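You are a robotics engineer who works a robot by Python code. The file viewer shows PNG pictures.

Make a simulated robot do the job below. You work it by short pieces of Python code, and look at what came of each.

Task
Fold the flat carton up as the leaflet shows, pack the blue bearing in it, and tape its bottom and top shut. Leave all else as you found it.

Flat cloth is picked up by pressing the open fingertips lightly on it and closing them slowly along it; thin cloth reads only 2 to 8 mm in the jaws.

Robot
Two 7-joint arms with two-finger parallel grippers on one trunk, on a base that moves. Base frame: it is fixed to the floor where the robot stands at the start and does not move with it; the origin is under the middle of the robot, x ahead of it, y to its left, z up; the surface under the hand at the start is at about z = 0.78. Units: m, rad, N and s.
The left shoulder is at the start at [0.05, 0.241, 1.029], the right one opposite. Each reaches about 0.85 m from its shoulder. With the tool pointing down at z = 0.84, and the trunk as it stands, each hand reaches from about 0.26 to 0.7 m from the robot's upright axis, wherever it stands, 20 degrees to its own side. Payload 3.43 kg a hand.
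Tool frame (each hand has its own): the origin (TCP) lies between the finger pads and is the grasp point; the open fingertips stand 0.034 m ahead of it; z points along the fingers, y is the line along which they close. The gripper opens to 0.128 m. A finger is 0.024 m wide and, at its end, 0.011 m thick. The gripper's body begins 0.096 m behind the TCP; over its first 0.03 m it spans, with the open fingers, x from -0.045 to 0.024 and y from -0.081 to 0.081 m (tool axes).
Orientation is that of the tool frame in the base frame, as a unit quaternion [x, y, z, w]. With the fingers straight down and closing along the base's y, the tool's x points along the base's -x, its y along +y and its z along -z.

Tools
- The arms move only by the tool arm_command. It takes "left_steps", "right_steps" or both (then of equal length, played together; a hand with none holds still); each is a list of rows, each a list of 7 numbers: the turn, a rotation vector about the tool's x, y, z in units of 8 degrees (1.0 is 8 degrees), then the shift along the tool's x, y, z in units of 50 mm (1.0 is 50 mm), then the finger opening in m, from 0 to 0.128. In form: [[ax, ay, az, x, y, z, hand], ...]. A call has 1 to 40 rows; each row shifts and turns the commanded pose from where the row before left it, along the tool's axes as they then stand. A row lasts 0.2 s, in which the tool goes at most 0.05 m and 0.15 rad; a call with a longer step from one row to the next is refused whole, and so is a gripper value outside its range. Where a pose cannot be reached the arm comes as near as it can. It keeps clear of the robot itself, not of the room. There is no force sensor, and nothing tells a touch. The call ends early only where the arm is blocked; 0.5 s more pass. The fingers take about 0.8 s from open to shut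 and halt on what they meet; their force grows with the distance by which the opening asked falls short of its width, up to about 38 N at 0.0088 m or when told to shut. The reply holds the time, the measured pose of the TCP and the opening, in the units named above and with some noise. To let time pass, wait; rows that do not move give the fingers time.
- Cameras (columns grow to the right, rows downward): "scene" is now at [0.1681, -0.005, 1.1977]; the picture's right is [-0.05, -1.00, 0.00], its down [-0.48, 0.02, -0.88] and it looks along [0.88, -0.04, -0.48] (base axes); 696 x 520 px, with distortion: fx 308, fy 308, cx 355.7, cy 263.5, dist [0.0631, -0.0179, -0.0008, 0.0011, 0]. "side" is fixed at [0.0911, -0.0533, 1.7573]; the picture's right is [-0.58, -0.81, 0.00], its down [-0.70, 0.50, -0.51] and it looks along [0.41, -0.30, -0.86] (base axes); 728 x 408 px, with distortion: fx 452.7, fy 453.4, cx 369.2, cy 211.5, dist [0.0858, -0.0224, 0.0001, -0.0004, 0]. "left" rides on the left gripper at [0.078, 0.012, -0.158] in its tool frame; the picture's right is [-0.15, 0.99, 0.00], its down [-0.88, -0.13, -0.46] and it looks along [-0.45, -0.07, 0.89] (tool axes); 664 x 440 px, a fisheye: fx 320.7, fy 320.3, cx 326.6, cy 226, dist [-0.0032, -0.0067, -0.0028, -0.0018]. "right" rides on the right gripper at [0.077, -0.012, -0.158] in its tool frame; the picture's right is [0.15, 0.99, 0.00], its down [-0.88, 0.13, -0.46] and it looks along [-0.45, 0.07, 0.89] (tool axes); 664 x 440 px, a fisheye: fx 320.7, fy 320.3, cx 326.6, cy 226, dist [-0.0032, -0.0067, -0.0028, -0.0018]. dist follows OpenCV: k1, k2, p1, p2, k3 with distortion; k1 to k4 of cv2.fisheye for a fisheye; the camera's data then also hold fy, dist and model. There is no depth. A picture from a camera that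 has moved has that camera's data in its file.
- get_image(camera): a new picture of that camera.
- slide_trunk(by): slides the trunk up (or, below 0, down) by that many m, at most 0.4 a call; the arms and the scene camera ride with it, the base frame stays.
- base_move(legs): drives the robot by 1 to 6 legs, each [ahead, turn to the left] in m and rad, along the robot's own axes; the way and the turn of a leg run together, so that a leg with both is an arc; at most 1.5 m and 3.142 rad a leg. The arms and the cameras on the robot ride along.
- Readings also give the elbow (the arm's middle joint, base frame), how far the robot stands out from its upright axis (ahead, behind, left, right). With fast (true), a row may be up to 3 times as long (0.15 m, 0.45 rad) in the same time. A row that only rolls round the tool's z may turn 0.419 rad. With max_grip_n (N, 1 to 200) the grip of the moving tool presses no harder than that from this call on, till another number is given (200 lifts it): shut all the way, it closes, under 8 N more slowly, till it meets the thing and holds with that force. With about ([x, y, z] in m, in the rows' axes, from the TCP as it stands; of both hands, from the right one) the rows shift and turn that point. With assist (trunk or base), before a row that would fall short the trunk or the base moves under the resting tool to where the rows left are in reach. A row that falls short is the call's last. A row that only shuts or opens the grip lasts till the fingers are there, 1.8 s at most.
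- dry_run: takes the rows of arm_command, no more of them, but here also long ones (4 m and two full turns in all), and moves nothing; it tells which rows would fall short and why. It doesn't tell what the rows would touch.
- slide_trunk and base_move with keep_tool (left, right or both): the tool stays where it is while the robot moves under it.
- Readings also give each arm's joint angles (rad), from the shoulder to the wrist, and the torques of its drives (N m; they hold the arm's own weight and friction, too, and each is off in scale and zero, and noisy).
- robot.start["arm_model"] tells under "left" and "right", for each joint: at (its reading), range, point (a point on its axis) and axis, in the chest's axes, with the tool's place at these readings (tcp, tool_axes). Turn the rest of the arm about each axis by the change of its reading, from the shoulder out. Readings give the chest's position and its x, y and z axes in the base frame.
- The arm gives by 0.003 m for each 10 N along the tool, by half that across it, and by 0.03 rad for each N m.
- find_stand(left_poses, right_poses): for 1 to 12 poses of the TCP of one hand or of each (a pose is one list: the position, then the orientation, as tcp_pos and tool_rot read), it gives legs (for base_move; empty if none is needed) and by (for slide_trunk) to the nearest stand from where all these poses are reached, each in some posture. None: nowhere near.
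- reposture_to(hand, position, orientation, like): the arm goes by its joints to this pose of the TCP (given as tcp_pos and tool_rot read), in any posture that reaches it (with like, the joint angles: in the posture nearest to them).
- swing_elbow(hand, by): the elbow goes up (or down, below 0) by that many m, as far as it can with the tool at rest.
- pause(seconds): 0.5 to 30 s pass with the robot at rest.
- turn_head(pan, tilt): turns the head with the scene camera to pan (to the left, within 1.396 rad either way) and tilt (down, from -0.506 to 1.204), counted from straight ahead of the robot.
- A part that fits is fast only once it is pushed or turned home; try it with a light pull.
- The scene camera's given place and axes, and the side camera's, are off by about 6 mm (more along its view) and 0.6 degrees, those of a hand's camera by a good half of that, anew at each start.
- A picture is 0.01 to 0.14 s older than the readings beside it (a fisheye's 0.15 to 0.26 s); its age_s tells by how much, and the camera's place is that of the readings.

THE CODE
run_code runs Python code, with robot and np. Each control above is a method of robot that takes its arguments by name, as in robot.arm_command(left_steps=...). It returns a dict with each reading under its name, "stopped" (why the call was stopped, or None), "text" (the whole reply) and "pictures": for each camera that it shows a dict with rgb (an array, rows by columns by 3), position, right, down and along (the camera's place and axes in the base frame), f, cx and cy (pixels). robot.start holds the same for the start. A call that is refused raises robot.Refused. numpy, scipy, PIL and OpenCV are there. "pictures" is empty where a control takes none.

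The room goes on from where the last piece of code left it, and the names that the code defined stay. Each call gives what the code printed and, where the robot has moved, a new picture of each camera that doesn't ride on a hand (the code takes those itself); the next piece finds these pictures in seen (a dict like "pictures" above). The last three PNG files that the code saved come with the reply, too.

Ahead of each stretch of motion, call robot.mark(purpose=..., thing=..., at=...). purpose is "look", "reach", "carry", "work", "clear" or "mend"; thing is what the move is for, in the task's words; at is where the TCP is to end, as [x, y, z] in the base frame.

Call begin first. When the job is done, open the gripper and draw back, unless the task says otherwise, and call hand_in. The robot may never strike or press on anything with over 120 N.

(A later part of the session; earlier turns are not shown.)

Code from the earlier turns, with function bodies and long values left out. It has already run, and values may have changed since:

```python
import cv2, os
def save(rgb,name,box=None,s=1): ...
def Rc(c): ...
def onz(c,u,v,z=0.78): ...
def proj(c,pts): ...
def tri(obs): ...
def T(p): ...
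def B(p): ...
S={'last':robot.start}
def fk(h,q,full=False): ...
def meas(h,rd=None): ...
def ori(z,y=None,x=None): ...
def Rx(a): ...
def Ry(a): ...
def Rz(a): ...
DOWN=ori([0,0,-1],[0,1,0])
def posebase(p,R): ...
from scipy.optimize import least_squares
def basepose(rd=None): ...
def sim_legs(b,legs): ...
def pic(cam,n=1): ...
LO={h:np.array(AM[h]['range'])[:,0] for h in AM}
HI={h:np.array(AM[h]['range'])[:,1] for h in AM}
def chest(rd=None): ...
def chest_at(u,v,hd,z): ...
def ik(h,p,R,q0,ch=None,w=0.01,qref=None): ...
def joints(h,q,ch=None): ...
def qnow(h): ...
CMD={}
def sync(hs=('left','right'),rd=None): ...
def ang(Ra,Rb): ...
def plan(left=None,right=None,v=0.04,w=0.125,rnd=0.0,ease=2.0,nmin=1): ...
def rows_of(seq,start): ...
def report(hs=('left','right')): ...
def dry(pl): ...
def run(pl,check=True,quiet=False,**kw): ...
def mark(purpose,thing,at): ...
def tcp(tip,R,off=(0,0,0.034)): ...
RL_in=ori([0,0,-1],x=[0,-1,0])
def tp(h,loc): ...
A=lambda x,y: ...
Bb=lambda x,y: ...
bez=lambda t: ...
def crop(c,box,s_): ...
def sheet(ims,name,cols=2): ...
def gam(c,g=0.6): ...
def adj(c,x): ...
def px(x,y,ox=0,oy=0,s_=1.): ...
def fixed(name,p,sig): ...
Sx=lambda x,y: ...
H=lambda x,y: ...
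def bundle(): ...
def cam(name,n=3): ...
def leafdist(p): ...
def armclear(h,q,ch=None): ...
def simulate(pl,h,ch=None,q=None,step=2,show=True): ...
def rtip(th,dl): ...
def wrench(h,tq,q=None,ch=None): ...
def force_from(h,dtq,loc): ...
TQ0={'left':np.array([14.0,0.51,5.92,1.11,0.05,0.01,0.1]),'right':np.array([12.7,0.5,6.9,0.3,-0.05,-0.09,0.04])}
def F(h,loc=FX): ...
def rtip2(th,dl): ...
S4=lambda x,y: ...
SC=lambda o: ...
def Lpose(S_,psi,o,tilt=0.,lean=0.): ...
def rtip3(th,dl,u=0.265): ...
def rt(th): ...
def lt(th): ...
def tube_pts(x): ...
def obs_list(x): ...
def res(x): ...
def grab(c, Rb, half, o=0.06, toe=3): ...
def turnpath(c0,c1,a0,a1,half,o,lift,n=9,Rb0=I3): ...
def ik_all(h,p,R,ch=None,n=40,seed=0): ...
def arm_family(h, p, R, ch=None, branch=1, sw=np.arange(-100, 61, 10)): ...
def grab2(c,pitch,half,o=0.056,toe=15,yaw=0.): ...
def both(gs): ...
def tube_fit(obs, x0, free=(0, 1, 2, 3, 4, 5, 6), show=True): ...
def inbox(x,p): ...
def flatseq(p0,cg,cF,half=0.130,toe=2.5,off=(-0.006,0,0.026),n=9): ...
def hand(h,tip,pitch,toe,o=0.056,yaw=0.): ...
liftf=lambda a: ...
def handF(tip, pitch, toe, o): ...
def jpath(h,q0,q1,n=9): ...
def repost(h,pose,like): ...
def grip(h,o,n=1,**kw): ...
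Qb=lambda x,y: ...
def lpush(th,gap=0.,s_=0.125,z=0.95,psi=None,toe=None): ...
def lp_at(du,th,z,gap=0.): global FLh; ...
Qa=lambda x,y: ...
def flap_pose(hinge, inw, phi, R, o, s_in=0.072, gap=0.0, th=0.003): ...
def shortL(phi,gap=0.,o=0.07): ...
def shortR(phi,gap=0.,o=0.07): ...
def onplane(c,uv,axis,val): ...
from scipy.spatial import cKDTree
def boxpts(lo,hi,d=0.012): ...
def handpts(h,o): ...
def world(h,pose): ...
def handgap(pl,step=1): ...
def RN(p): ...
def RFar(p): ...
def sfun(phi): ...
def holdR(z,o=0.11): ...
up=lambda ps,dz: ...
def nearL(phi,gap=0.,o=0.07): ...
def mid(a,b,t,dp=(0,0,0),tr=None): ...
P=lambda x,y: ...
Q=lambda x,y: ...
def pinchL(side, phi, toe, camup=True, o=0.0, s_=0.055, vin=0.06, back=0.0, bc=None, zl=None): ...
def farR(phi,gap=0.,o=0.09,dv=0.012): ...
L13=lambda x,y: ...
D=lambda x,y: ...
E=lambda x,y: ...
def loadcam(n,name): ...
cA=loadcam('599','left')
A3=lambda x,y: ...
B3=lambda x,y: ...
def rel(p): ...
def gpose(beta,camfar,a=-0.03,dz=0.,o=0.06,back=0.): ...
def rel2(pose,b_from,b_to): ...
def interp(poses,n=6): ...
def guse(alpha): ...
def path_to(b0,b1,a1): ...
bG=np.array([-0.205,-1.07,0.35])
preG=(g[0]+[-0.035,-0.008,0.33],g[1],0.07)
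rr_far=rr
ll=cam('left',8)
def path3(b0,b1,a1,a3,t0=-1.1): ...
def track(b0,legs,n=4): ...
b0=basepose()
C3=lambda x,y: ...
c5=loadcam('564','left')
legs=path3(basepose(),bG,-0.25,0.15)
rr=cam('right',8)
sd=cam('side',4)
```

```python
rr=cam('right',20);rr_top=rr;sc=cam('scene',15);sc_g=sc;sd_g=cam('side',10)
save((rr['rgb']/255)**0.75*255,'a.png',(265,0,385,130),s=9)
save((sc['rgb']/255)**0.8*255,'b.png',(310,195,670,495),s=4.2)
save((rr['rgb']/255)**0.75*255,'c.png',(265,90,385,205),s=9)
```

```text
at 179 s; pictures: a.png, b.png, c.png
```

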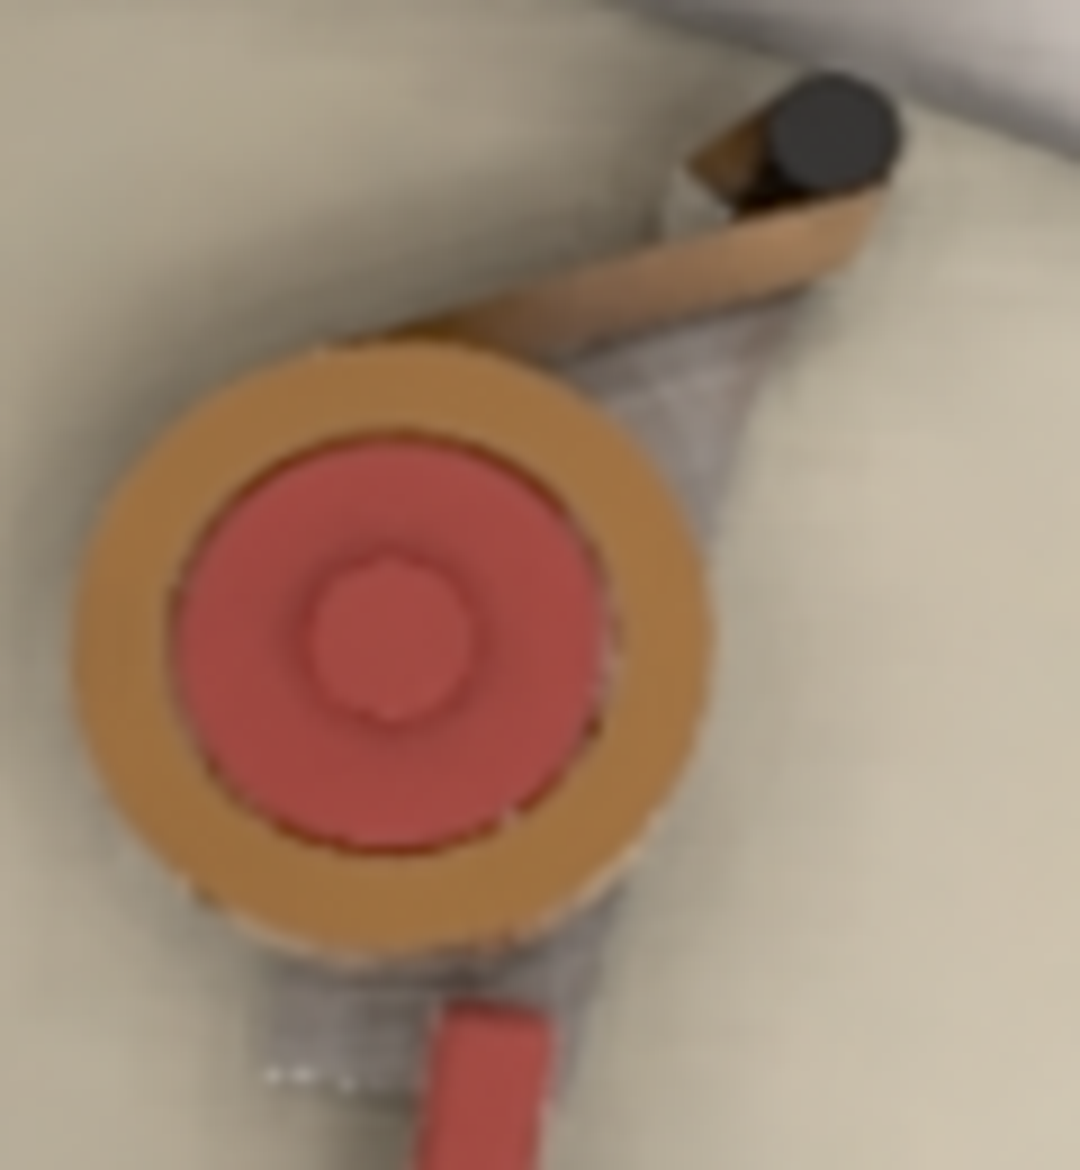

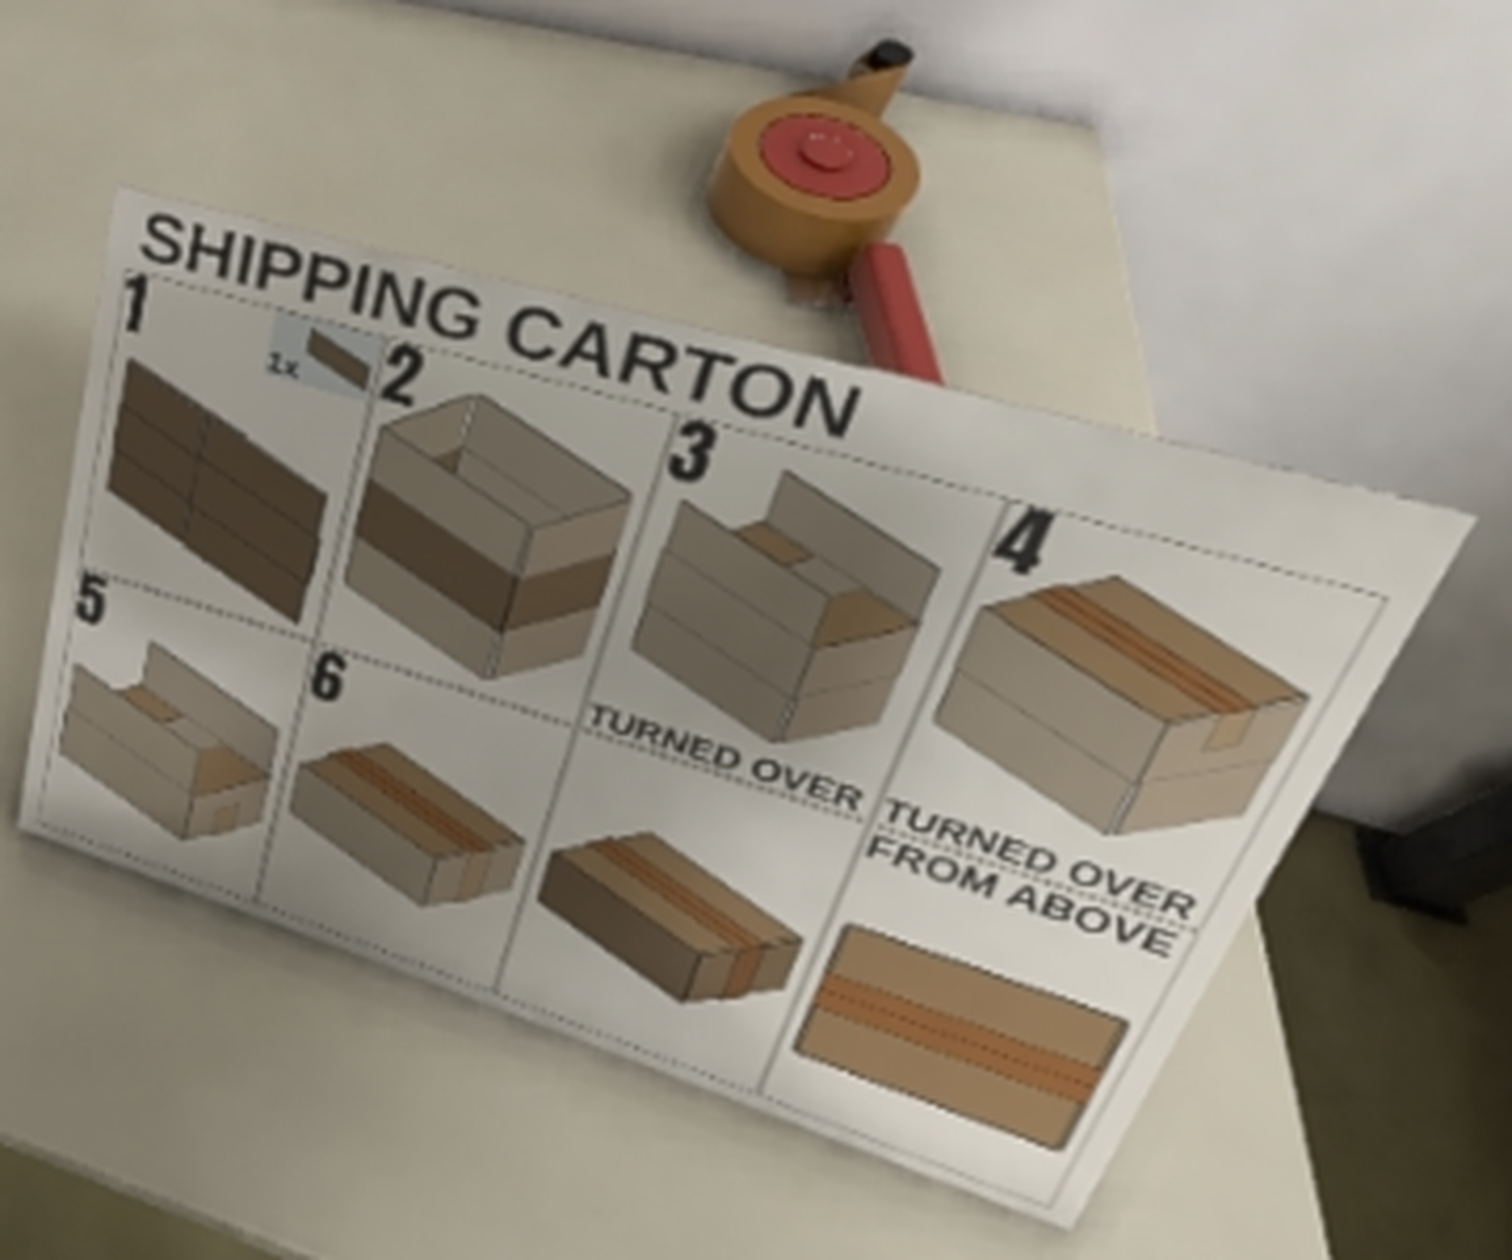

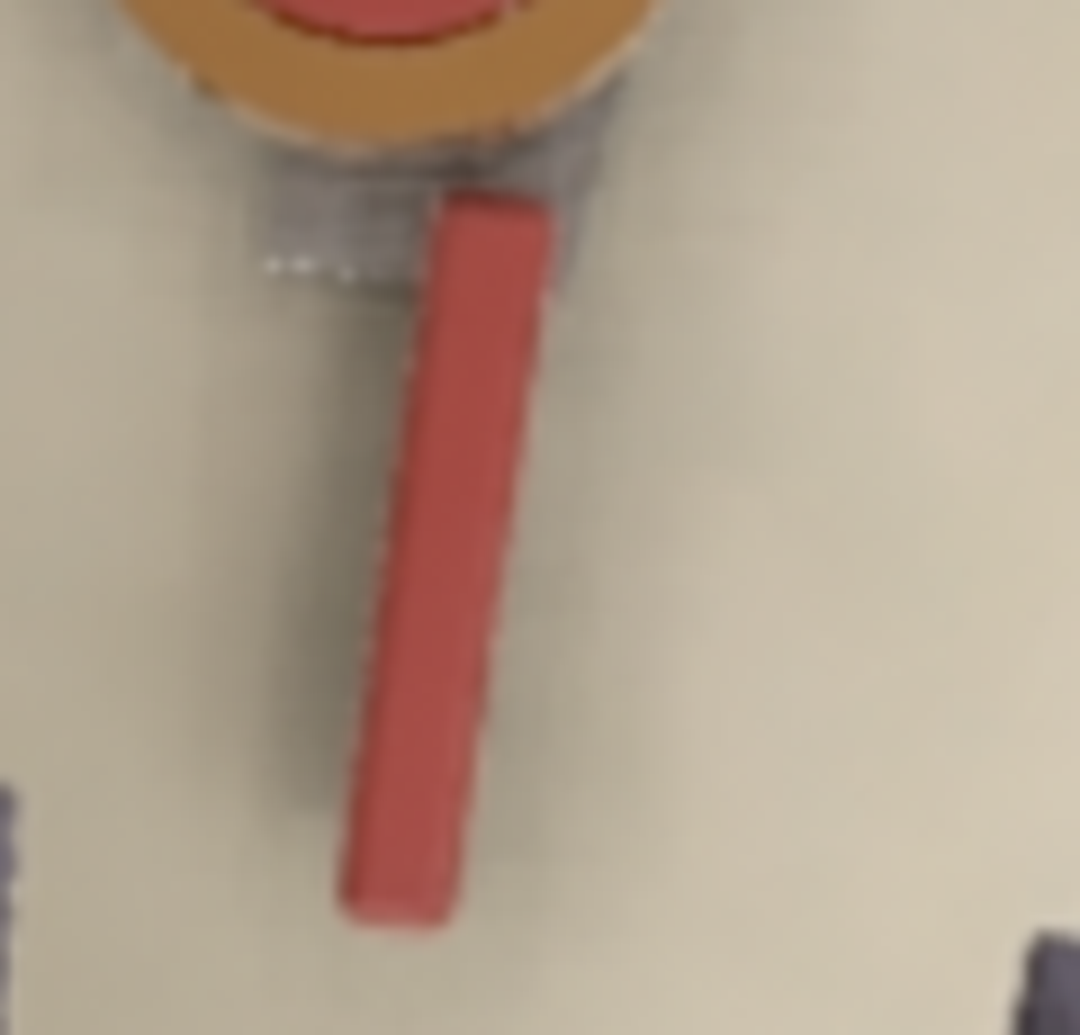

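```python
A9=lambda x,y:px(x,y,265,0,9);C9=lambda x,y:px(x,y,265,90,9);S4=lambda x,y:px(x,y,310,195,4.2)
p_,e_=tri([(rr_top,*A9(392,638)),(sc_g,*S4(828,148)),(rr_far,*C3(205,72)),(sd_g,*D(372,365))]);print('hub',T(p_),e_)
p_,e_=tri([(rr_top,*A9(835,134)),(sc_g,*S4(893,53)),(sd_g,*D(322,103))]);print('roller top',T(p_),e_)
p_,e_=tri([(rr_top,*C9(497,210)),(sc_g,*S4(886,247)),(rr_far,*C3(243,178)),(sd_g,*D(560,515))]);print('handle start',T(p_),e_)
p_,e_=tri([(rr_top,*C9(400,912)),(rr_far,*C3(268,372)),(sd_g,*D(842,795))]);print('handle end',T(p_),e_)
for z in(0.828,):
    e1,e2,e3,e4=[T(onz(rr_top,*C9(*k),z)) for k in((440,205),(556,215),(337,900),(458,912))];print(e1,e2,e3,e4,'width',np.linalg.norm(e1-e2),np.linalg.norm(e3-e4))
    d=(e1+e2-e3-e4)/2;print('yaw',np.rad2deg(np.arctan2(d[1],d[0])),'start',(e1+e2)/2,'len',np.linalg.norm(d))
def rect(c,z,u0,u1,v0,v1,res=0.00025):
    uu,vv=np.meshgrid(np.arange(u1,u0,-res),np.arange(v1,v0,-res),indexing='ij');Pt=np.c_[uu.ravel(),vv.ravel(),np.full(uu.size,z)]
    Pb=B(np.zeros(3))+Pt@np.array([B(e)-B(np.zeros(3)) for e in np.eye(3)]);uv=proj(c,Pb).astype(np.float32)
    return cv2.remap(c['rgb'].astype(np.float32),uv[:,0].reshape(uu.shape),uv[:,1].reshape(uu.shape),cv2.INTER_CUBIC).clip(0,255)
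ims=[(rect(rr_top,z,0.60,0.78,-1.30,-1.14)/255)**0.7*255 for z in(0.836,0.784)]
save(np.concatenate(ims,1),'a.png')
save((sc_g['rgb']/255)**0.7*255,'b.png',(495,198,540,228),s=22)
save((sd_g['rgb']/255)**0.7*255,'c.png',(495,18,530,48),s=22)
```

```text
hub [ 0.6025 -1.1978  0.8422] [0.0036, 0.0008, 0.0025, 0.0053]
roller top [ 0.7195 -1.2372  0.8346] [0.005, 0.0003, 0.0049]
handle start [ 0.5467 -1.2351  0.8252] [0.0029, 0.0004, 0.0025, 0.0049]
handle end [ 0.4265 -1.2583  0.8253] [0.003, 0.0003, 0.0028]
[ 0.5433 -1.2285  0.828 ] [ 0.5479 -1.2475  0.828 ] [ 0.4236 -1.2494  0.828 ] [ 0.4282 -1.2701  0.828 ] width 0.019554301789957342 0.02115125763344324
yaw 10.296081895055737 start [ 0.5456 -1.238   0.828 ] len 0.12163198779869305
at 179 s; pictures: a.png, b.png, c.png
```

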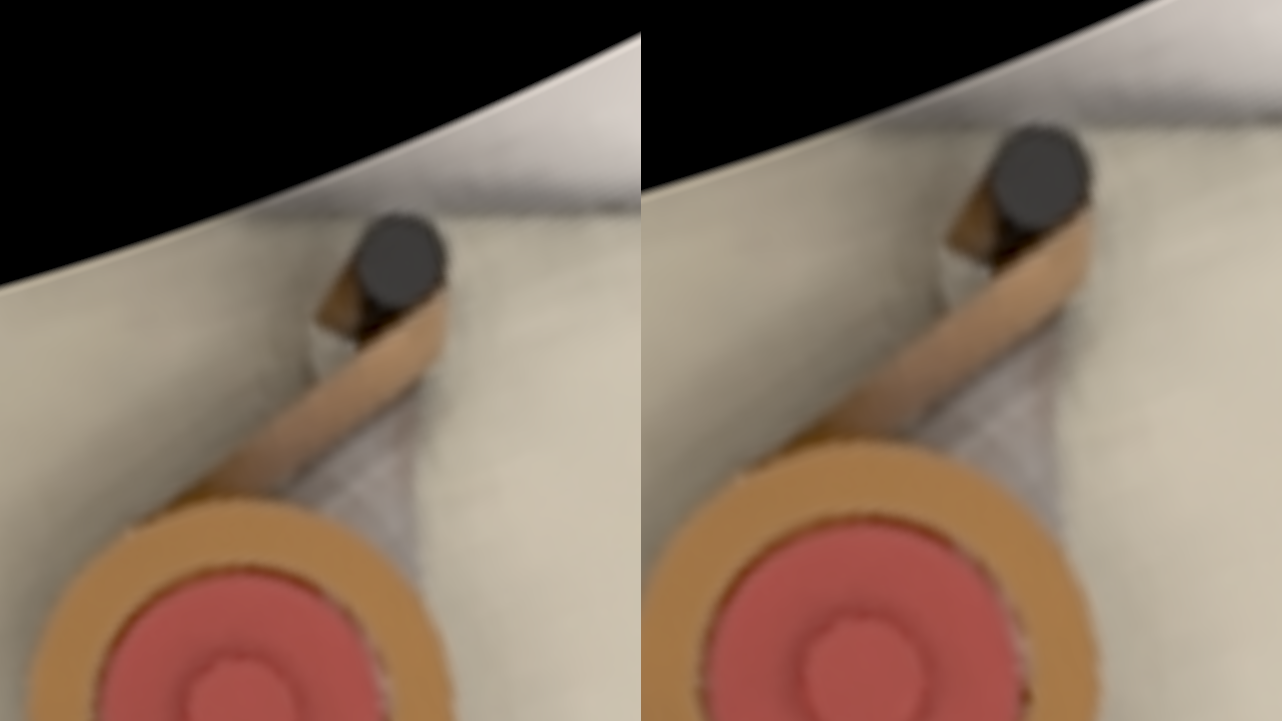

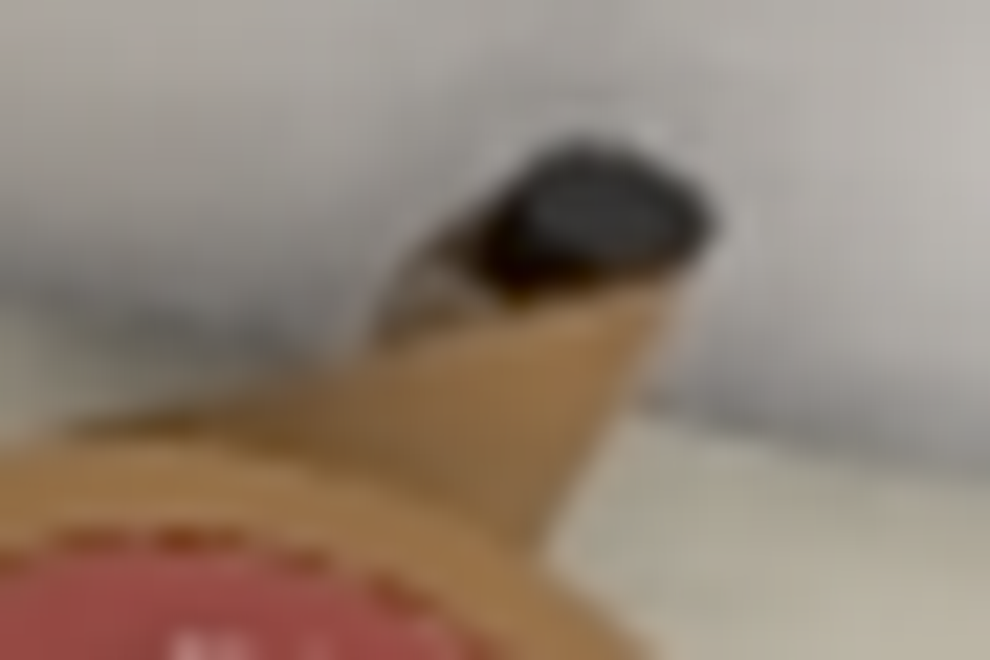

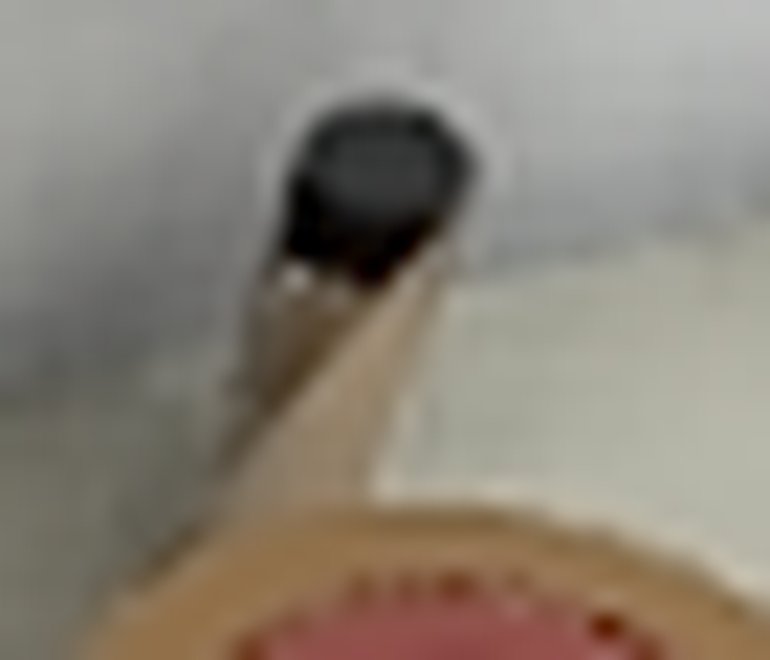

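```python
GY=10.8;G0=np.array([0.5456,-1.237,0.8225])
def gpose(beta=10,a=-0.032,o=0.06,dz=0.):
    R=Rz(GY)@Ry(-beta)@Rz(180)@DOWN
    return (G0+Rz(GY)@[a,0,0]+[0,0,dz],R,o)
pl=plan(right=[gpose(dz=0.085)],v=0.045)
simulate(plan(right=[gpose(dz=0.085),gpose()]),'right',step=2)
mark('reach','tape gun',gpose()[0])
run(pl)
print('clear',armclear('right',qnow('right')));simulate(plan(right=[gpose()]),'right',step=1)
rr=cam('right',8);rr_mid=rr;save(rr['rgb'],'a.png',s=2)
ll=cam('left',4);save(ll['rgb'],'b.png',s=2)
```

```text
0 [ 1.72  0.84 -1.33  1.14  1.44 -1.77 -2.72] 0.0 0.0 leaf 0.251 elbow [ 0.193 -1.414  1.268]
2 [ 1.59  0.84 -1.36  1.15  1.42 -1.62 -2.72] 0.0 0.0 leaf 0.22 elbow [ 0.195 -1.416  1.239]
4 [ 1.46  0.81 -1.39  1.08  1.39 -1.46 -2.74] 0.0 0.0 leaf 0.179 elbow [ 0.199 -1.406  1.209]
6 [ 1.34  0.72 -1.41  0.93  1.37 -1.31 -2.8 ] 0.0 0.0 leaf 0.134 elbow [ 0.204 -1.382  1.177]
8 [ 1.22  0.64 -1.42  0.77  1.37 -1.16 -2.86] 0.0 0.0 leaf 0.089 elbow [ 0.204 -1.36   1.145]
9 [ 1.2   0.61 -1.42  0.73  1.37 -1.13 -2.88] 0.0 0.0 leaf 0.079 elbow [ 0.203 -1.353  1.137]
right p [ 0.5152 -1.241   0.9071] err mm [ 1.   2.  -0.4] rot [0.1 0.3 0.1] open 0.0602 
   q [1.326, 0.712, -1.395, 0.918, 1.36, -1.309, -2.805] elbow [ 0.204 -1.379  1.175] tq [14.59, 1.54, 5.66, 0.6, -0.07, 0.29, -0.01]
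t 182.3 chest [-0.2048 -1.0647  1.2297]
clear 0.12933353523951893
0 [ 1.3   0.71 -1.4   0.91  1.35 -1.28 -2.8 ] 0.0 0.0 leaf 0.122 elbow [ 0.205 -1.38   1.168]
1 [ 1.26  0.68 -1.4   0.86  1.35 -1.22 -2.82] 0.0 0.0 leaf 0.105 elbow [ 0.205 -1.372  1.155]
2 [ 1.21  0.64 -1.41  0.79  1.35 -1.17 -2.85] 0.0 0.0 leaf 0.087 elbow [ 0.204 -1.362  1.142]
3 [ 1.19  0.62 -1.41  0.75  1.36 -1.14 -2.87] 0.0 0.0 leaf 0.079 elbow [ 0.204 -1.356  1.136]
at 182 s; pictures: scene, side, a.png, b.png
```

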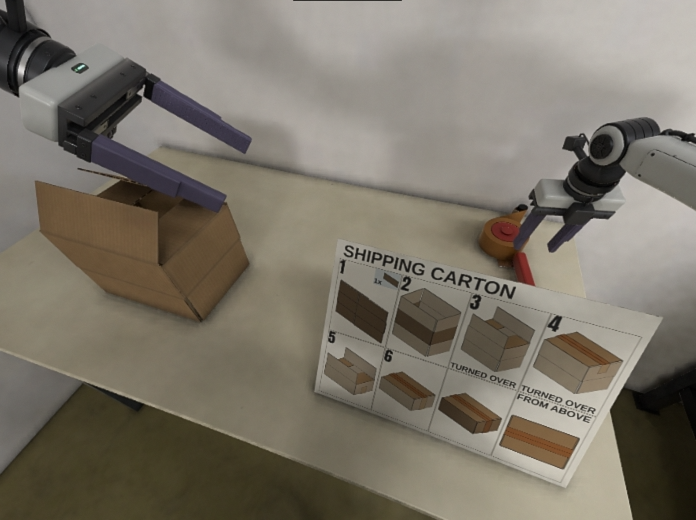

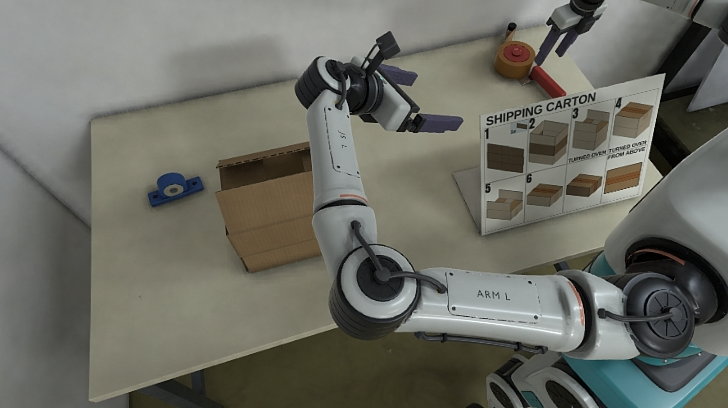

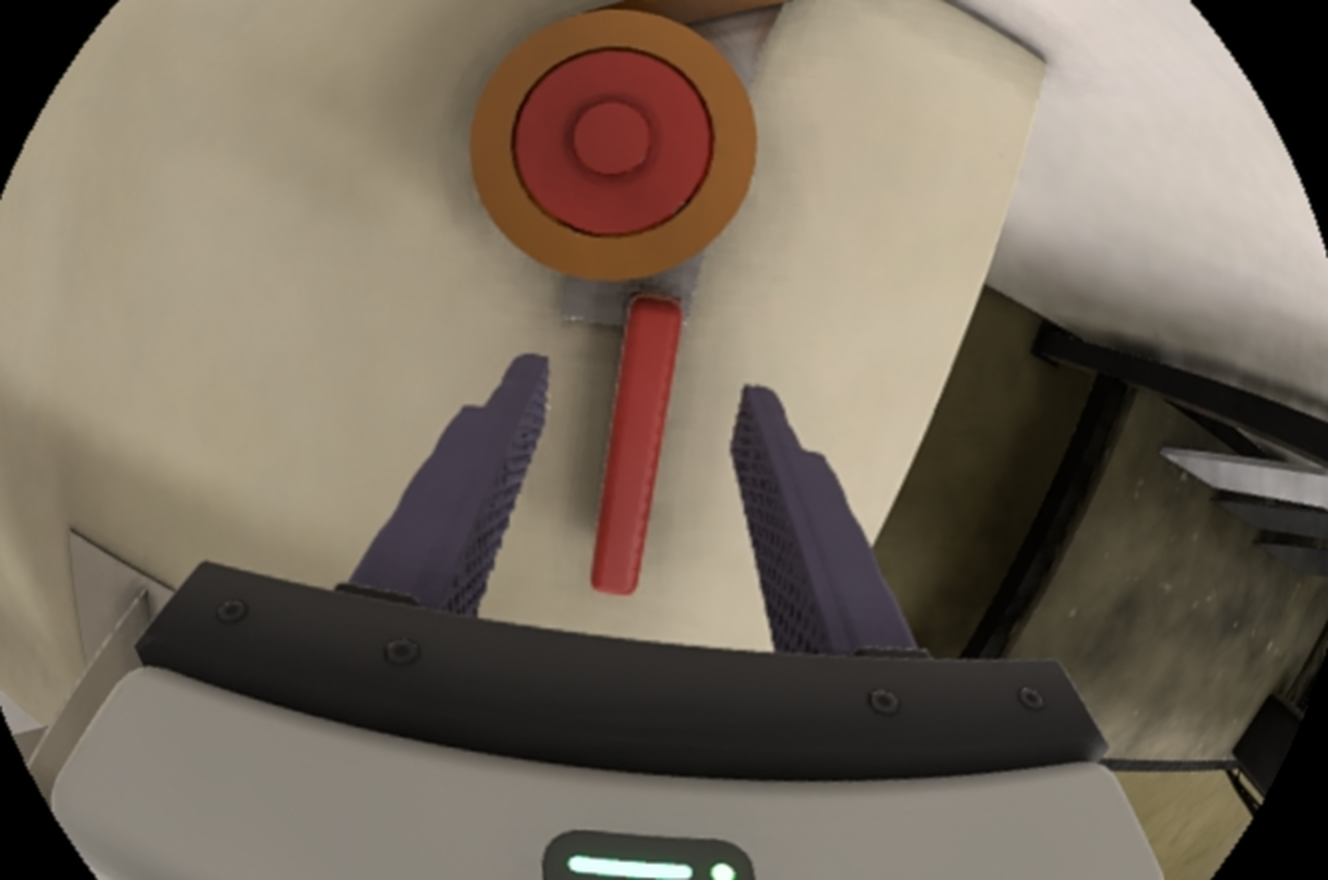

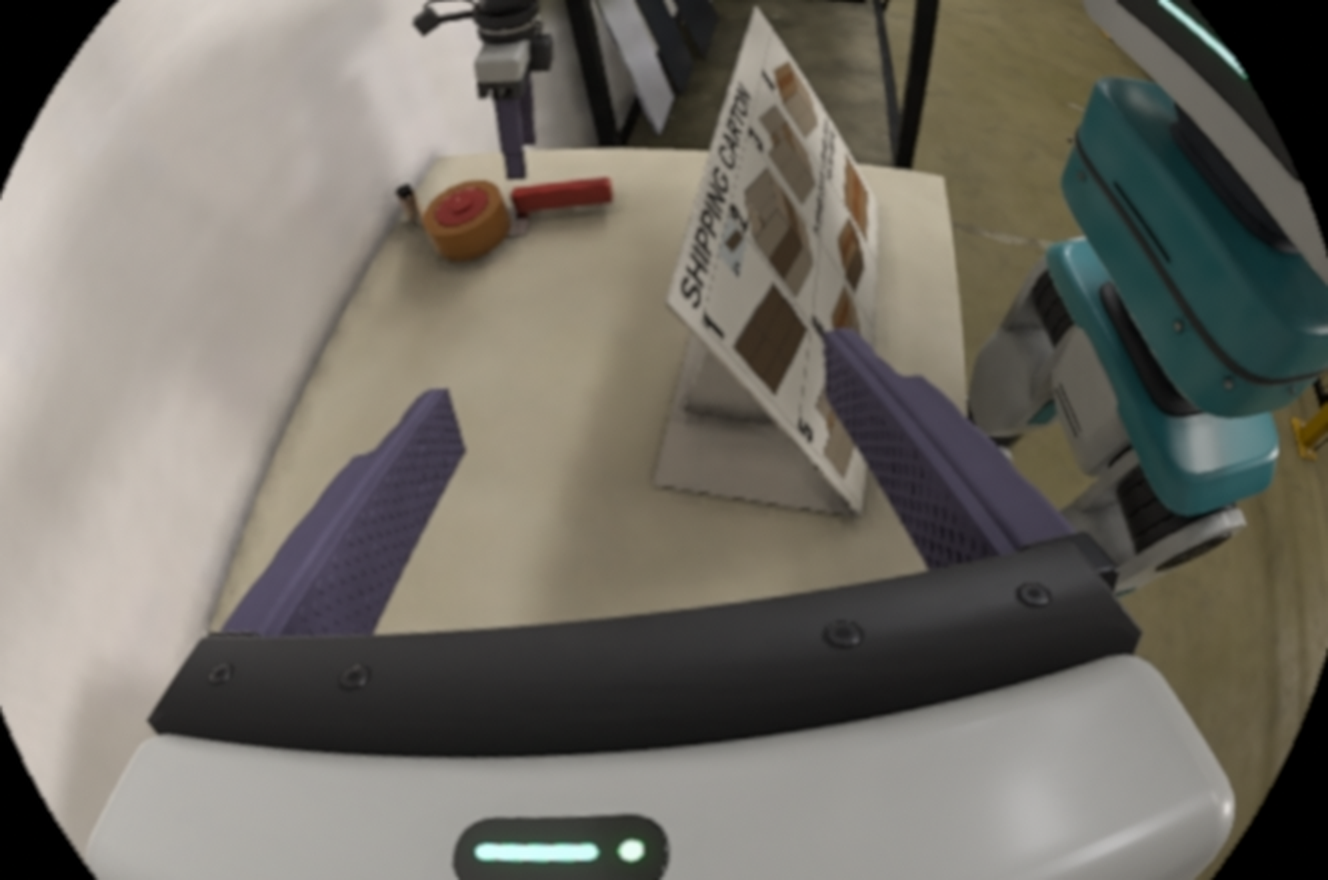

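```python
H2=lambda x,y:px(x,y,0,0,2)
p_,e_=tri([(sc_g,*S4(1477,517)),(ll,*H2(756,8)),(sd_g,664.5,73.5)]);print('leaflet corner',T(p_),e_)
p_,e_=tri([(rr_mid,*H2(657,303)),(ll,*H2(512,192))]);print('handle start',T(p_),e_)
p_,e_=tri([(rr_mid,*H2(614,588)),(ll,*H2(610,181))]);print('handle end',T(p_),e_)
p_,e_=tri([(rr_mid,*H2(611,137)),(ll,*H2(460,203))]);print('hub',T(p_),e_)
e1,e2,e3,e4=[T(onz(rr_mid,*H2(*k),0.826)) for k in((629,308),(682,313),(591,580),(638,586))];print(e1,e2,e3,e4,'width',np.linalg.norm(e1-e2),np.linalg.norm(e3-e4))
d=(e1+e2-e3-e4)/2;print('yaw',np.rad2deg(np.arctan2(d[1],d[0])),'start',(e1+e2)/2, T(onz(rr_mid,*H2(657,297),0.826)))
```

```text
leaflet corner [ 0.2394 -1.2982  1.0479] [0.0025, 0.0009, 0.0031]
handle start [ 0.547  -1.2367  0.8255] [0.002, 0.002]
handle end [ 0.4224 -1.2608  0.8228] [0.0036, 0.0036]
hub [ 0.6009 -1.1997  0.8411] [0.0007, 0.0007]
[ 0.5434 -1.2259  0.826 ] [ 0.5482 -1.2457  0.826 ] [ 0.4279 -1.2472  0.826 ] [ 0.4317 -1.2675  0.826 ] width 0.020374047958953097 0.020696883984489902
yaw 10.508268119639444 start [ 0.5458 -1.2358  0.826 ] [ 0.5509 -1.2347  0.826 ]
at 182 s; pictures: none, as the robot has not moved
```

```python
GY=10.5;G0=np.array([0.549,-1.2355,0.8235])
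S['last']=robot.swing_elbow(hand='right',by=0.04);print(S['last']['stopped']);report(('right',))
pl=plan(right=[gpose(a=-0.034,o=0.04)],v=0.03)
run(pl);print('clear',armclear('right',qnow('right')))
grip('right',0.0)
GRASP=meas('right');GRASP_CMD=CMD['right'];GSTAND=basepose()
TQ0['right']=np.array(S['last']['right_joint torques'])
rr=cam('right',8);rr_grasp=rr;ll=cam('left',8);ll_grasp=ll;sc_grasp=cam('scene',6)
save(rr['rgb'],'a.png',s=2);save(ll['rgb'],'b.png',(170,0,420,150),s=5)
```

```text
None
right p [ 0.5142 -1.2399  0.9063] err mm [-0.   3.1 -1.2] rot [0.1 0.1 0.1] open 0.0602 
   q [1.506, 0.707, -1.798, 0.92, 1.639, -1.166, -2.791] elbow [ 0.213 -1.375  1.212] tq [16.44, -0.58, 6.21, -1.43, -0.14, 0.15, -0.07]
t 183.6 chest [-0.2048 -1.0647  1.2297]
right p [ 0.5168 -1.2403  0.8234] err mm [ 1.2  1.3 -0.1] rot [-0.1 -0.3 -0.1] open 0.0454 
   q [1.325, 0.6, -1.768, 0.717, 1.637, -1.026, -2.864] elbow [ 0.213 -1.343  1.164] tq [15.55, 0.57, 4.29, -1.63, -0.05, 0.34, -0.05]
t 185.4 chest [-0.2051 -1.0636  1.2325]
clear 0.09818080298385748
right p [ 0.517  -1.2403  0.8238] err mm [1.5 1.4 0.3] rot [-0.  -0.1 -0.1] open 0.0214 
   q [1.323, 0.6, -1.765, 0.714, 1.641, -1.026, -2.868] elbow [ 0.213 -1.343  1.164] tq [15.31, 0.58, 3.62, -1.19, -0.1, 0.14, 0.02]
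t 186.0 chest [-0.2053 -1.0635  1.2325]
at 186 s; pictures: scene, side, a.png, b.png
```

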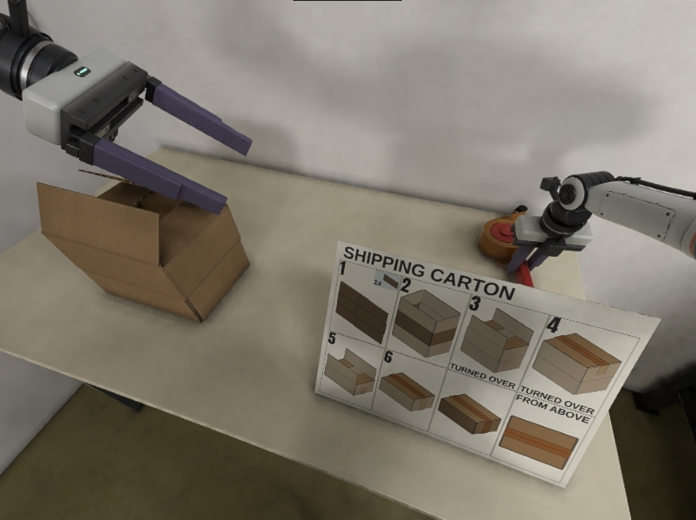

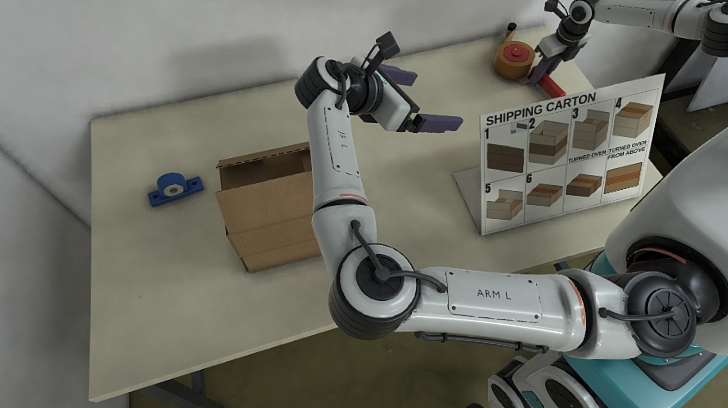

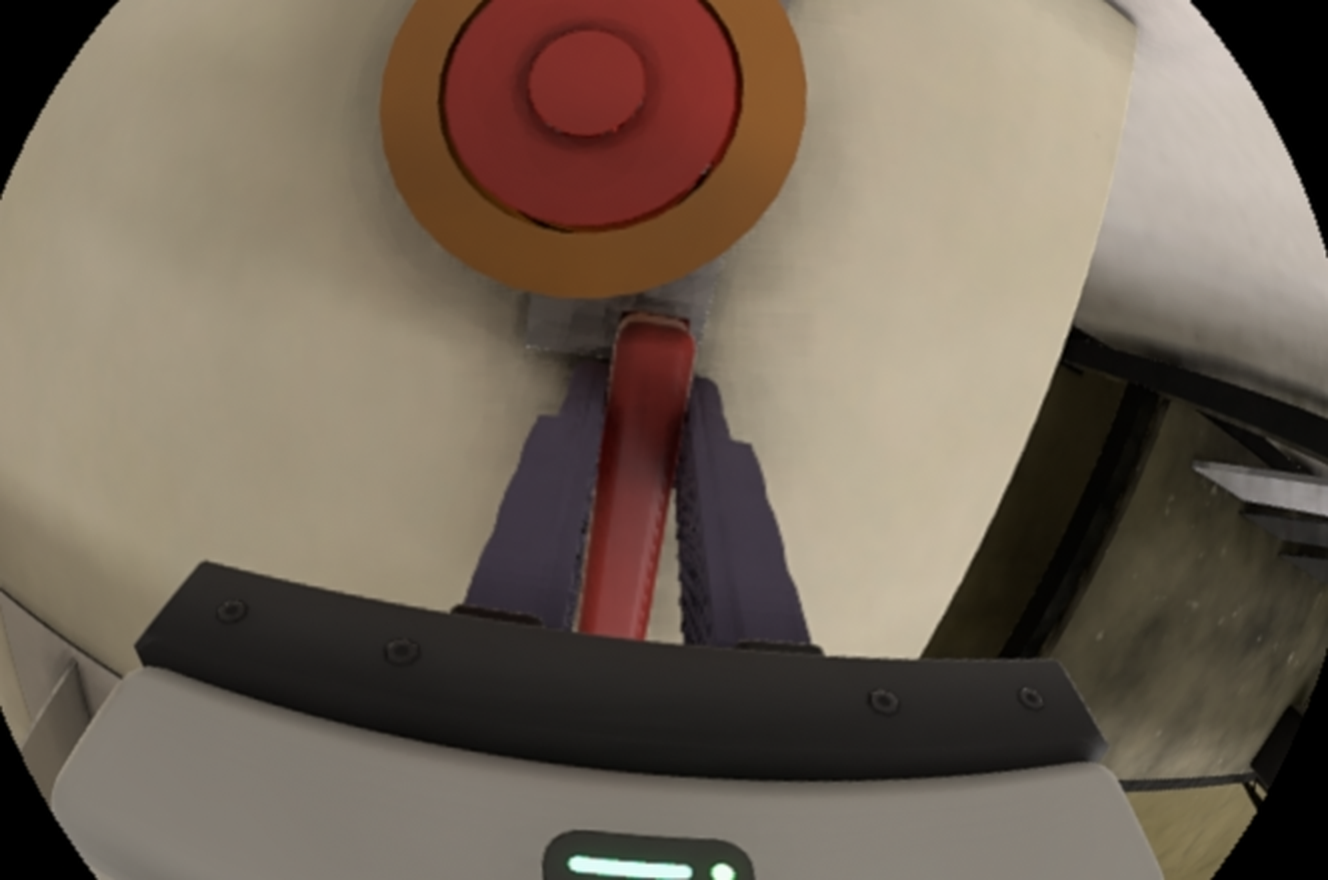

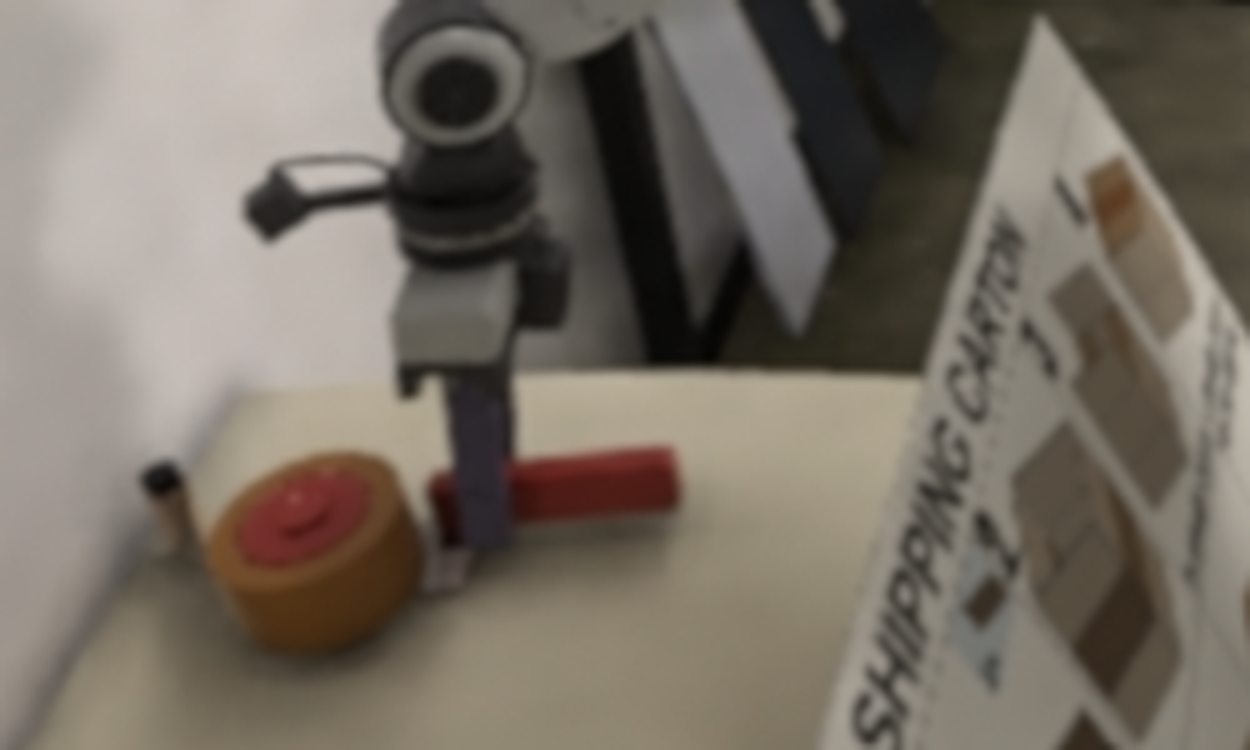

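```python
GL=Rz(10.5);ROL=np.array([0.7155,-1.2385,0.810])
Rgh=GL.T@GRASP[1];pgh=GL.T@(GRASP[0]-ROL);print('hand in gun frame',pgh)
RC=GL.T@(np.array([0.601,-1.1997,0.81])-ROL);H0=GL.T@(np.array([0.549,-1.2355,0.81])-ROL);print('roll',RC,'handle',H0)
def cylpts(c,r,z0,z1,n=24):
    a=np.linspace(0,2*np.pi,n,endpoint=False);return np.concatenate([np.c_[c[0]+r*np.cos(a),c[1]+r*np.sin(a),np.full(n,z)] for z in np.linspace(z0,z1,3)])
GUN=np.concatenate([cylpts(RC,0.054,-0.027,0.032,36),cylpts([0,0],0.012,-0.027,0.027,12),boxpts([H0[0]-0.125,H0[1]-0.011,-0.017],[H0[0],H0[1]+0.011,0.017]),
  np.array([[a_,b_,-0.029] for t in np.linspace(0,1,15) for a_,b_ in((-0.18*t,-0.008+0.03*t),(-0.18*t,0.024+0.045*t))]),np.array([[-0.011,0.0235,z] for z in(-0.025,0,0.025)])])
def gunworld(pose): Rg=pose[1]@Rgh.T;return (GUN-pgh)@Rg.T+pose[0]
def gunpose(Rg,rol,o=0.0): return (np.array(rol)+Rg@pgh,Rg@Rgh,o)
class Box:
    def __init__(s,u,v,psi,top): s.c=np.array([u,v,top]);s.R=Rz(psi);s.psi=psi
    def p(s,w,e,z): return s.c+s.R@[w,e,z]
    def gun(s,e,z,al,w=0.): return gunpose(s.R@guse(al),s.p(w,e,z))
    def hand(s,w,e,z,toe,lean,o,yaw=0.):
        R=s.R@Ry(lean)@Rx(-toe)@Rz(yaw)@RL_in;pts=np.array([[sx*0.012,sy*(o/2+k),0.034] for sx in(-1,1) for sy in(-1,1) for k in(0,0.011)])@R.T
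        low=pts[pts[:,2]<pts[:,2].min()+1e-4].mean(0);return (s.p(w,e,z)-low,R,o)
def armpts(h,q,ch):
    J=joints(h,q,ch);return np.concatenate([np.linspace(J[1],J[3],12),np.linspace(J[3],J[5],12)])
def gap2(qs,poses,ch):
    Lh=world('left',poses['left']);Rh=np.concatenate([world('right',(poses['right'][0],poses['right'][1],0.022)),gunworld(poses['right'])])
    La=armpts('left',qs['left'],ch);Ra=armpts('right',qs['right'],ch);d=lambda a,b:cKDTree(a).query(b)[0].min()
    loc=(np.concatenate([Rh])-ch[0])@ch[1];m=np.abs(loc[:,1])<0.19
    return np.round([d(Lh,Rh),d(La,Rh)-0.05,d(Lh,Ra)-0.05,d(La,Ra)-0.1,loc[m,0].min() if m.any() else 9],3)
def tape_path(bx): return [bx.gun(-0.165,-0.05,92),bx.gun(-0.142,0,85),bx.gun(-0.13,0.012,72),bx.gun(-0.05,0.012,62),bx.gun(0.04,0.012,48),bx.gun(0.13,0.012,33),bx.gun(0.142,0,24),bx.gun(0.142,-0.055,18),bx.gun(0.145,-0.055,70)]
def evalu(x_,y_,psi,cz,top=0.977,show=False):
    ch=chest_at(0,0,0,cz);bx=Box(x_,y_,psi,top)
    H1=bx.hand(0,0.085,0,55,0,0.07);H2=bx.hand(0.062,0.03,0,30,35,0.0)
    q=np.array([1.3,0.6,-1.1,1.6,0.1,-1.3,0.3]);ql=qnow('left');res=[]
    ql1,e1,_=ik('left',H1[0],H1[1],ql,ch);ql2,e2,_=ik('left',H2[0],H2[1],ql1,ch)
    for i,p in enumerate(tape_path(bx)):
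        q,e,er=ik('right',p[0],p[1],q,ch,qref=np.r_[q[:2],-1.4,q[3:]]);mg=np.minimum(q-LO['right'],HI['right']-q).min()
        g=gap2({'left':ql1 if i<4 else ql2,'right':q},{'left':H1 if i<4 else H2,'right':p},ch);res.append(np.r_[e,mg,q[3],g])
        if show: print(i,np.round(q,2),round(e,3),g,np.round(joints('right',q,ch)[3],2))
    res=np.array(res)
    if show: print(np.round(ql1,2),np.round(ql2,2))
    return np.round(np.r_[max(res[:,0].max(),e1,e2),res[:,1:].min(0),ql1[3],ql2[3]],3)
for psi in(30,40,50,60):
  for x_,y_ in((0.56,-0.12),(0.56,-0.2),(0.62,-0.12),(0.62,-0.2)):
    print(psi,x_,y_,evalu(x_,y_,psi,1.23))
```

```text
hand in gun frame [-0.1955  0.0344  0.0138]
roll [-0.1055  0.059   0.    ] handle [-0.1632  0.0333  0.    ]
30 0.56 -0.12 [ 0.002  0.121  1.641  0.013 -0.03   0.201  0.091  0.106  1.911  0.141]
30 0.56 -0.2 [ 0.015  0.     1.448  0.013 -0.028  0.201  0.135  0.106  1.788  0.132]
30 0.62 -0.12 [ 0.038  0.308  1.358  0.013 -0.031  0.201  0.081  0.166  1.659  0.132]
30 0.62 -0.2 [ 0.051  0.199  1.146  0.013 -0.034  0.201  0.122  0.166  1.536  0.13 ]
40 0.56 -0.12 [0.    0.028 1.356 0.013 0.069 0.201 0.193 0.076 2.033 0.856]
40 0.56 -0.2 [0.032 0.    1.13  0.013 0.061 0.201 0.228 0.076 1.881 0.614]
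40 0.62 -0.12 [ 0.012  0.204  0.994  0.013 -0.028  0.201  0.145  0.136  1.804  0.132]
40 0.62 -0.2 [ 0.025  0.024  0.682  0.013 -0.004  0.201  0.188  0.136  1.657  0.131]
50 0.56 -0.12 [0.03  0.    1.01  0.013 0.114 0.201 0.259 0.06  2.096 1.179]
50 0.56 -0.2 [0.059 0.    0.697 0.013 0.117 0.201 0.251 0.06  1.909 1.017]
50 0.62 -0.12 [0.    0.025 0.308 0.013 0.041 0.201 0.233 0.12  1.887 0.688]
50 0.62 -0.2 [0.022 0.    0.132 0.013 0.052 0.201 0.258 0.12  1.707 0.325]
60 0.56 -0.12 [0.053 0.    0.451 0.013 0.117 0.201 0.246 0.06  2.094 1.42 ]
60 0.56 -0.2 [0.052 0.    0.132 0.013 0.117 0.167 0.191 0.108 1.87  1.275]
60 0.62 -0.12 [0.031 0.    0.132 0.013 0.117 0.201 0.256 0.12  1.905 1.058]
60 0.62 -0.2 [0.048 0.    0.131 0.013 0.117 0.178 0.206 0.168 1.688 0.874]
at 186 s; pictures: none, as the robot has not moved
```

```python
def tape_path(bx): return [bx.gun(-0.165,-0.052,86),bx.gun(-0.142,0,82),bx.gun(-0.13,0.012,72),bx.gun(-0.05,0.012,62),bx.gun(0.04,0.012,52),bx.gun(0.13,0.012,42),bx.gun(0.142,0,37),bx.gun(0.142,-0.052,34),bx.gun(0.145,-0.052,70)]
def wristd(h,pose,cz): return np.linalg.norm(pose[0]-0.236*pose[1][:,2]-np.array([0.055,0.241 if h=='left' else -0.241,cz]))
def quick(x_,y_,psi,cz,top=0.977,h2=(0.062,0.07,40,32)):
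    bx=Box(x_,y_,psi,top);tp=tape_path(bx);H2=bx.hand(h2[0],h2[1],0,h2[2],h2[3],0.0)
    wr=np.array([p[0]-0.236*p[1][:,2] for p in tp]);dd=[wristd('right',p,cz) for p in tp]
    front=min(np.hypot(max(w_[0]-0.18,0),max(abs(w_[1])-0.19,0))-0.05 for w_ in wr)
    return max(dd),min(dd),wristd('left',H2,cz),front
for psi in(35,45,55):
  for x_ in(0.62,0.65,0.68):
    for y_ in(-0.04,-0.12,-0.2):
        r_=quick(x_,y_,psi,1.2)
        if r_[0]<0.6 and r_[2]<0.605 and r_[3]>0.0: print(psi,x_,y_,np.round(r_,3))
def evalu(x_,y_,psi,cz,top=0.977,h2=(0.062,0.07,40,32),show=False):
    ch=chest_at(0,0,0,cz);bx=Box(x_,y_,psi,top)
    H1=bx.hand(0,0.085,0,55,0,0.07);H2=bx.hand(h2[0],h2[1],0,h2[2],h2[3],0.0)
    q=np.array([1.3,0.6,-1.1,1.6,0.1,-1.3,0.3]);ql=qnow('left');res=[]
    ql1,e1,_=ik('left',H1[0],H1[1],ql,ch);ql2,e2,_=ik('left',H2[0],H2[1],ql1,ch)
    for i,p in enumerate(tape_path(bx)):
        q,e,er=ik('right',p[0],p[1],q,ch,qref=np.r_[q[:2],-1.4,q[3:]]);mg=np.minimum(q-LO['right'],HI['right']-q).min()
        g=gap2({'left':ql1 if i<4 else ql2,'right':q},{'left':H1 if i<4 else H2,'right':p},ch);res.append(np.r_[e,mg,q[3],g])
        if show: print(i,np.round(q,2),round(e,3),g,np.round(joints('right',q,ch)[3],2))
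    res=np.array(res)
    if show: print(np.round(ql1,2),np.round(ql2,2))
    return np.round(np.r_[max(res[:,0].max(),e1,e2),res[:,1:].min(0),ql1[3],ql2[3]],3)
print(evalu(0.64,-0.12,42,1.2,show=True))
```

```text
35 0.62 -0.04 [0.478 0.332 0.568 0.005]
35 0.62 -0.12 [0.5   0.291 0.573 0.005]
35 0.62 -0.2 [0.532 0.242 0.588 0.005]
35 0.65 -0.04 [0.508 0.357 0.598 0.035]
35 0.65 -0.12 [0.528 0.314 0.602 0.035]
45 0.65 -0.04 [0.561 0.318 0.548 0.02 ]
45 0.65 -0.12 [0.581 0.267 0.554 0.02 ]
45 0.68 -0.04 [0.59  0.339 0.578 0.05 ]
0 [ 1.01  0.45 -0.16  0.95  1.48 -1.02 -1.05] 0.0 [0.22  0.364 0.291 0.382 9.   ] [ 0.3  -0.37  1.07]
1 [ 1.18  0.76 -0.79  1.21  1.86 -0.69 -0.86] 0.0 [0.203 0.332 0.316 0.382 9.   ] [ 0.27 -0.44  1.12]
2 [ 1.36  0.92 -1.18  1.46  1.85 -0.42 -0.75] 0.0 [0.187 0.281 0.283 0.368 0.669] [ 0.25 -0.48  1.17]
3 [ 1.12  0.89 -0.95  1.9   0.9  -0.54 -0.04] 0.0 [0.084 0.169 0.201 0.271 0.44 ] [ 0.24 -0.47  1.12]
4 [ 1.11  0.75 -1.07  2.21  0.35 -0.85  0.31] 0.0 [0.019 0.114 0.242 0.314 0.283] [ 0.27 -0.44  1.1 ]
5 [ 1.18  0.46 -1.33  2.34  0.   -1.26  0.39] 0.0 [0.005 0.068 0.252 0.252 0.2  ] [ 0.32 -0.36  1.09]
6 [ 1.16  0.39 -1.45  2.33 -0.13 -1.33  0.38] 0.0 [0.014 0.049 0.257 0.227 0.182] [ 0.32 -0.34  1.09]
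7 [ 1.04  0.39 -1.57  2.26 -0.36 -1.27  0.4 ] 0.0 [0.008 0.043 0.256 0.227 0.176] [ 0.3  -0.34  1.05]
8 [ 1.03  0.69 -1.15  2.25  0.2  -0.88  0.67] 0.0 [0.003 0.098 0.23  0.299 0.26 ] [ 0.27 -0.42  1.08]
[ 1.23  0.51 -1.34  1.77 -2.27  0.81  0.52] [ 1.23  0.23 -0.91  0.93 -1.52  1.24 -0.15]
[0.    0.175 0.954 0.003 0.043 0.201 0.227 0.176 1.768 0.931]
at 186 s; pictures: none, as the robot has not moved
```

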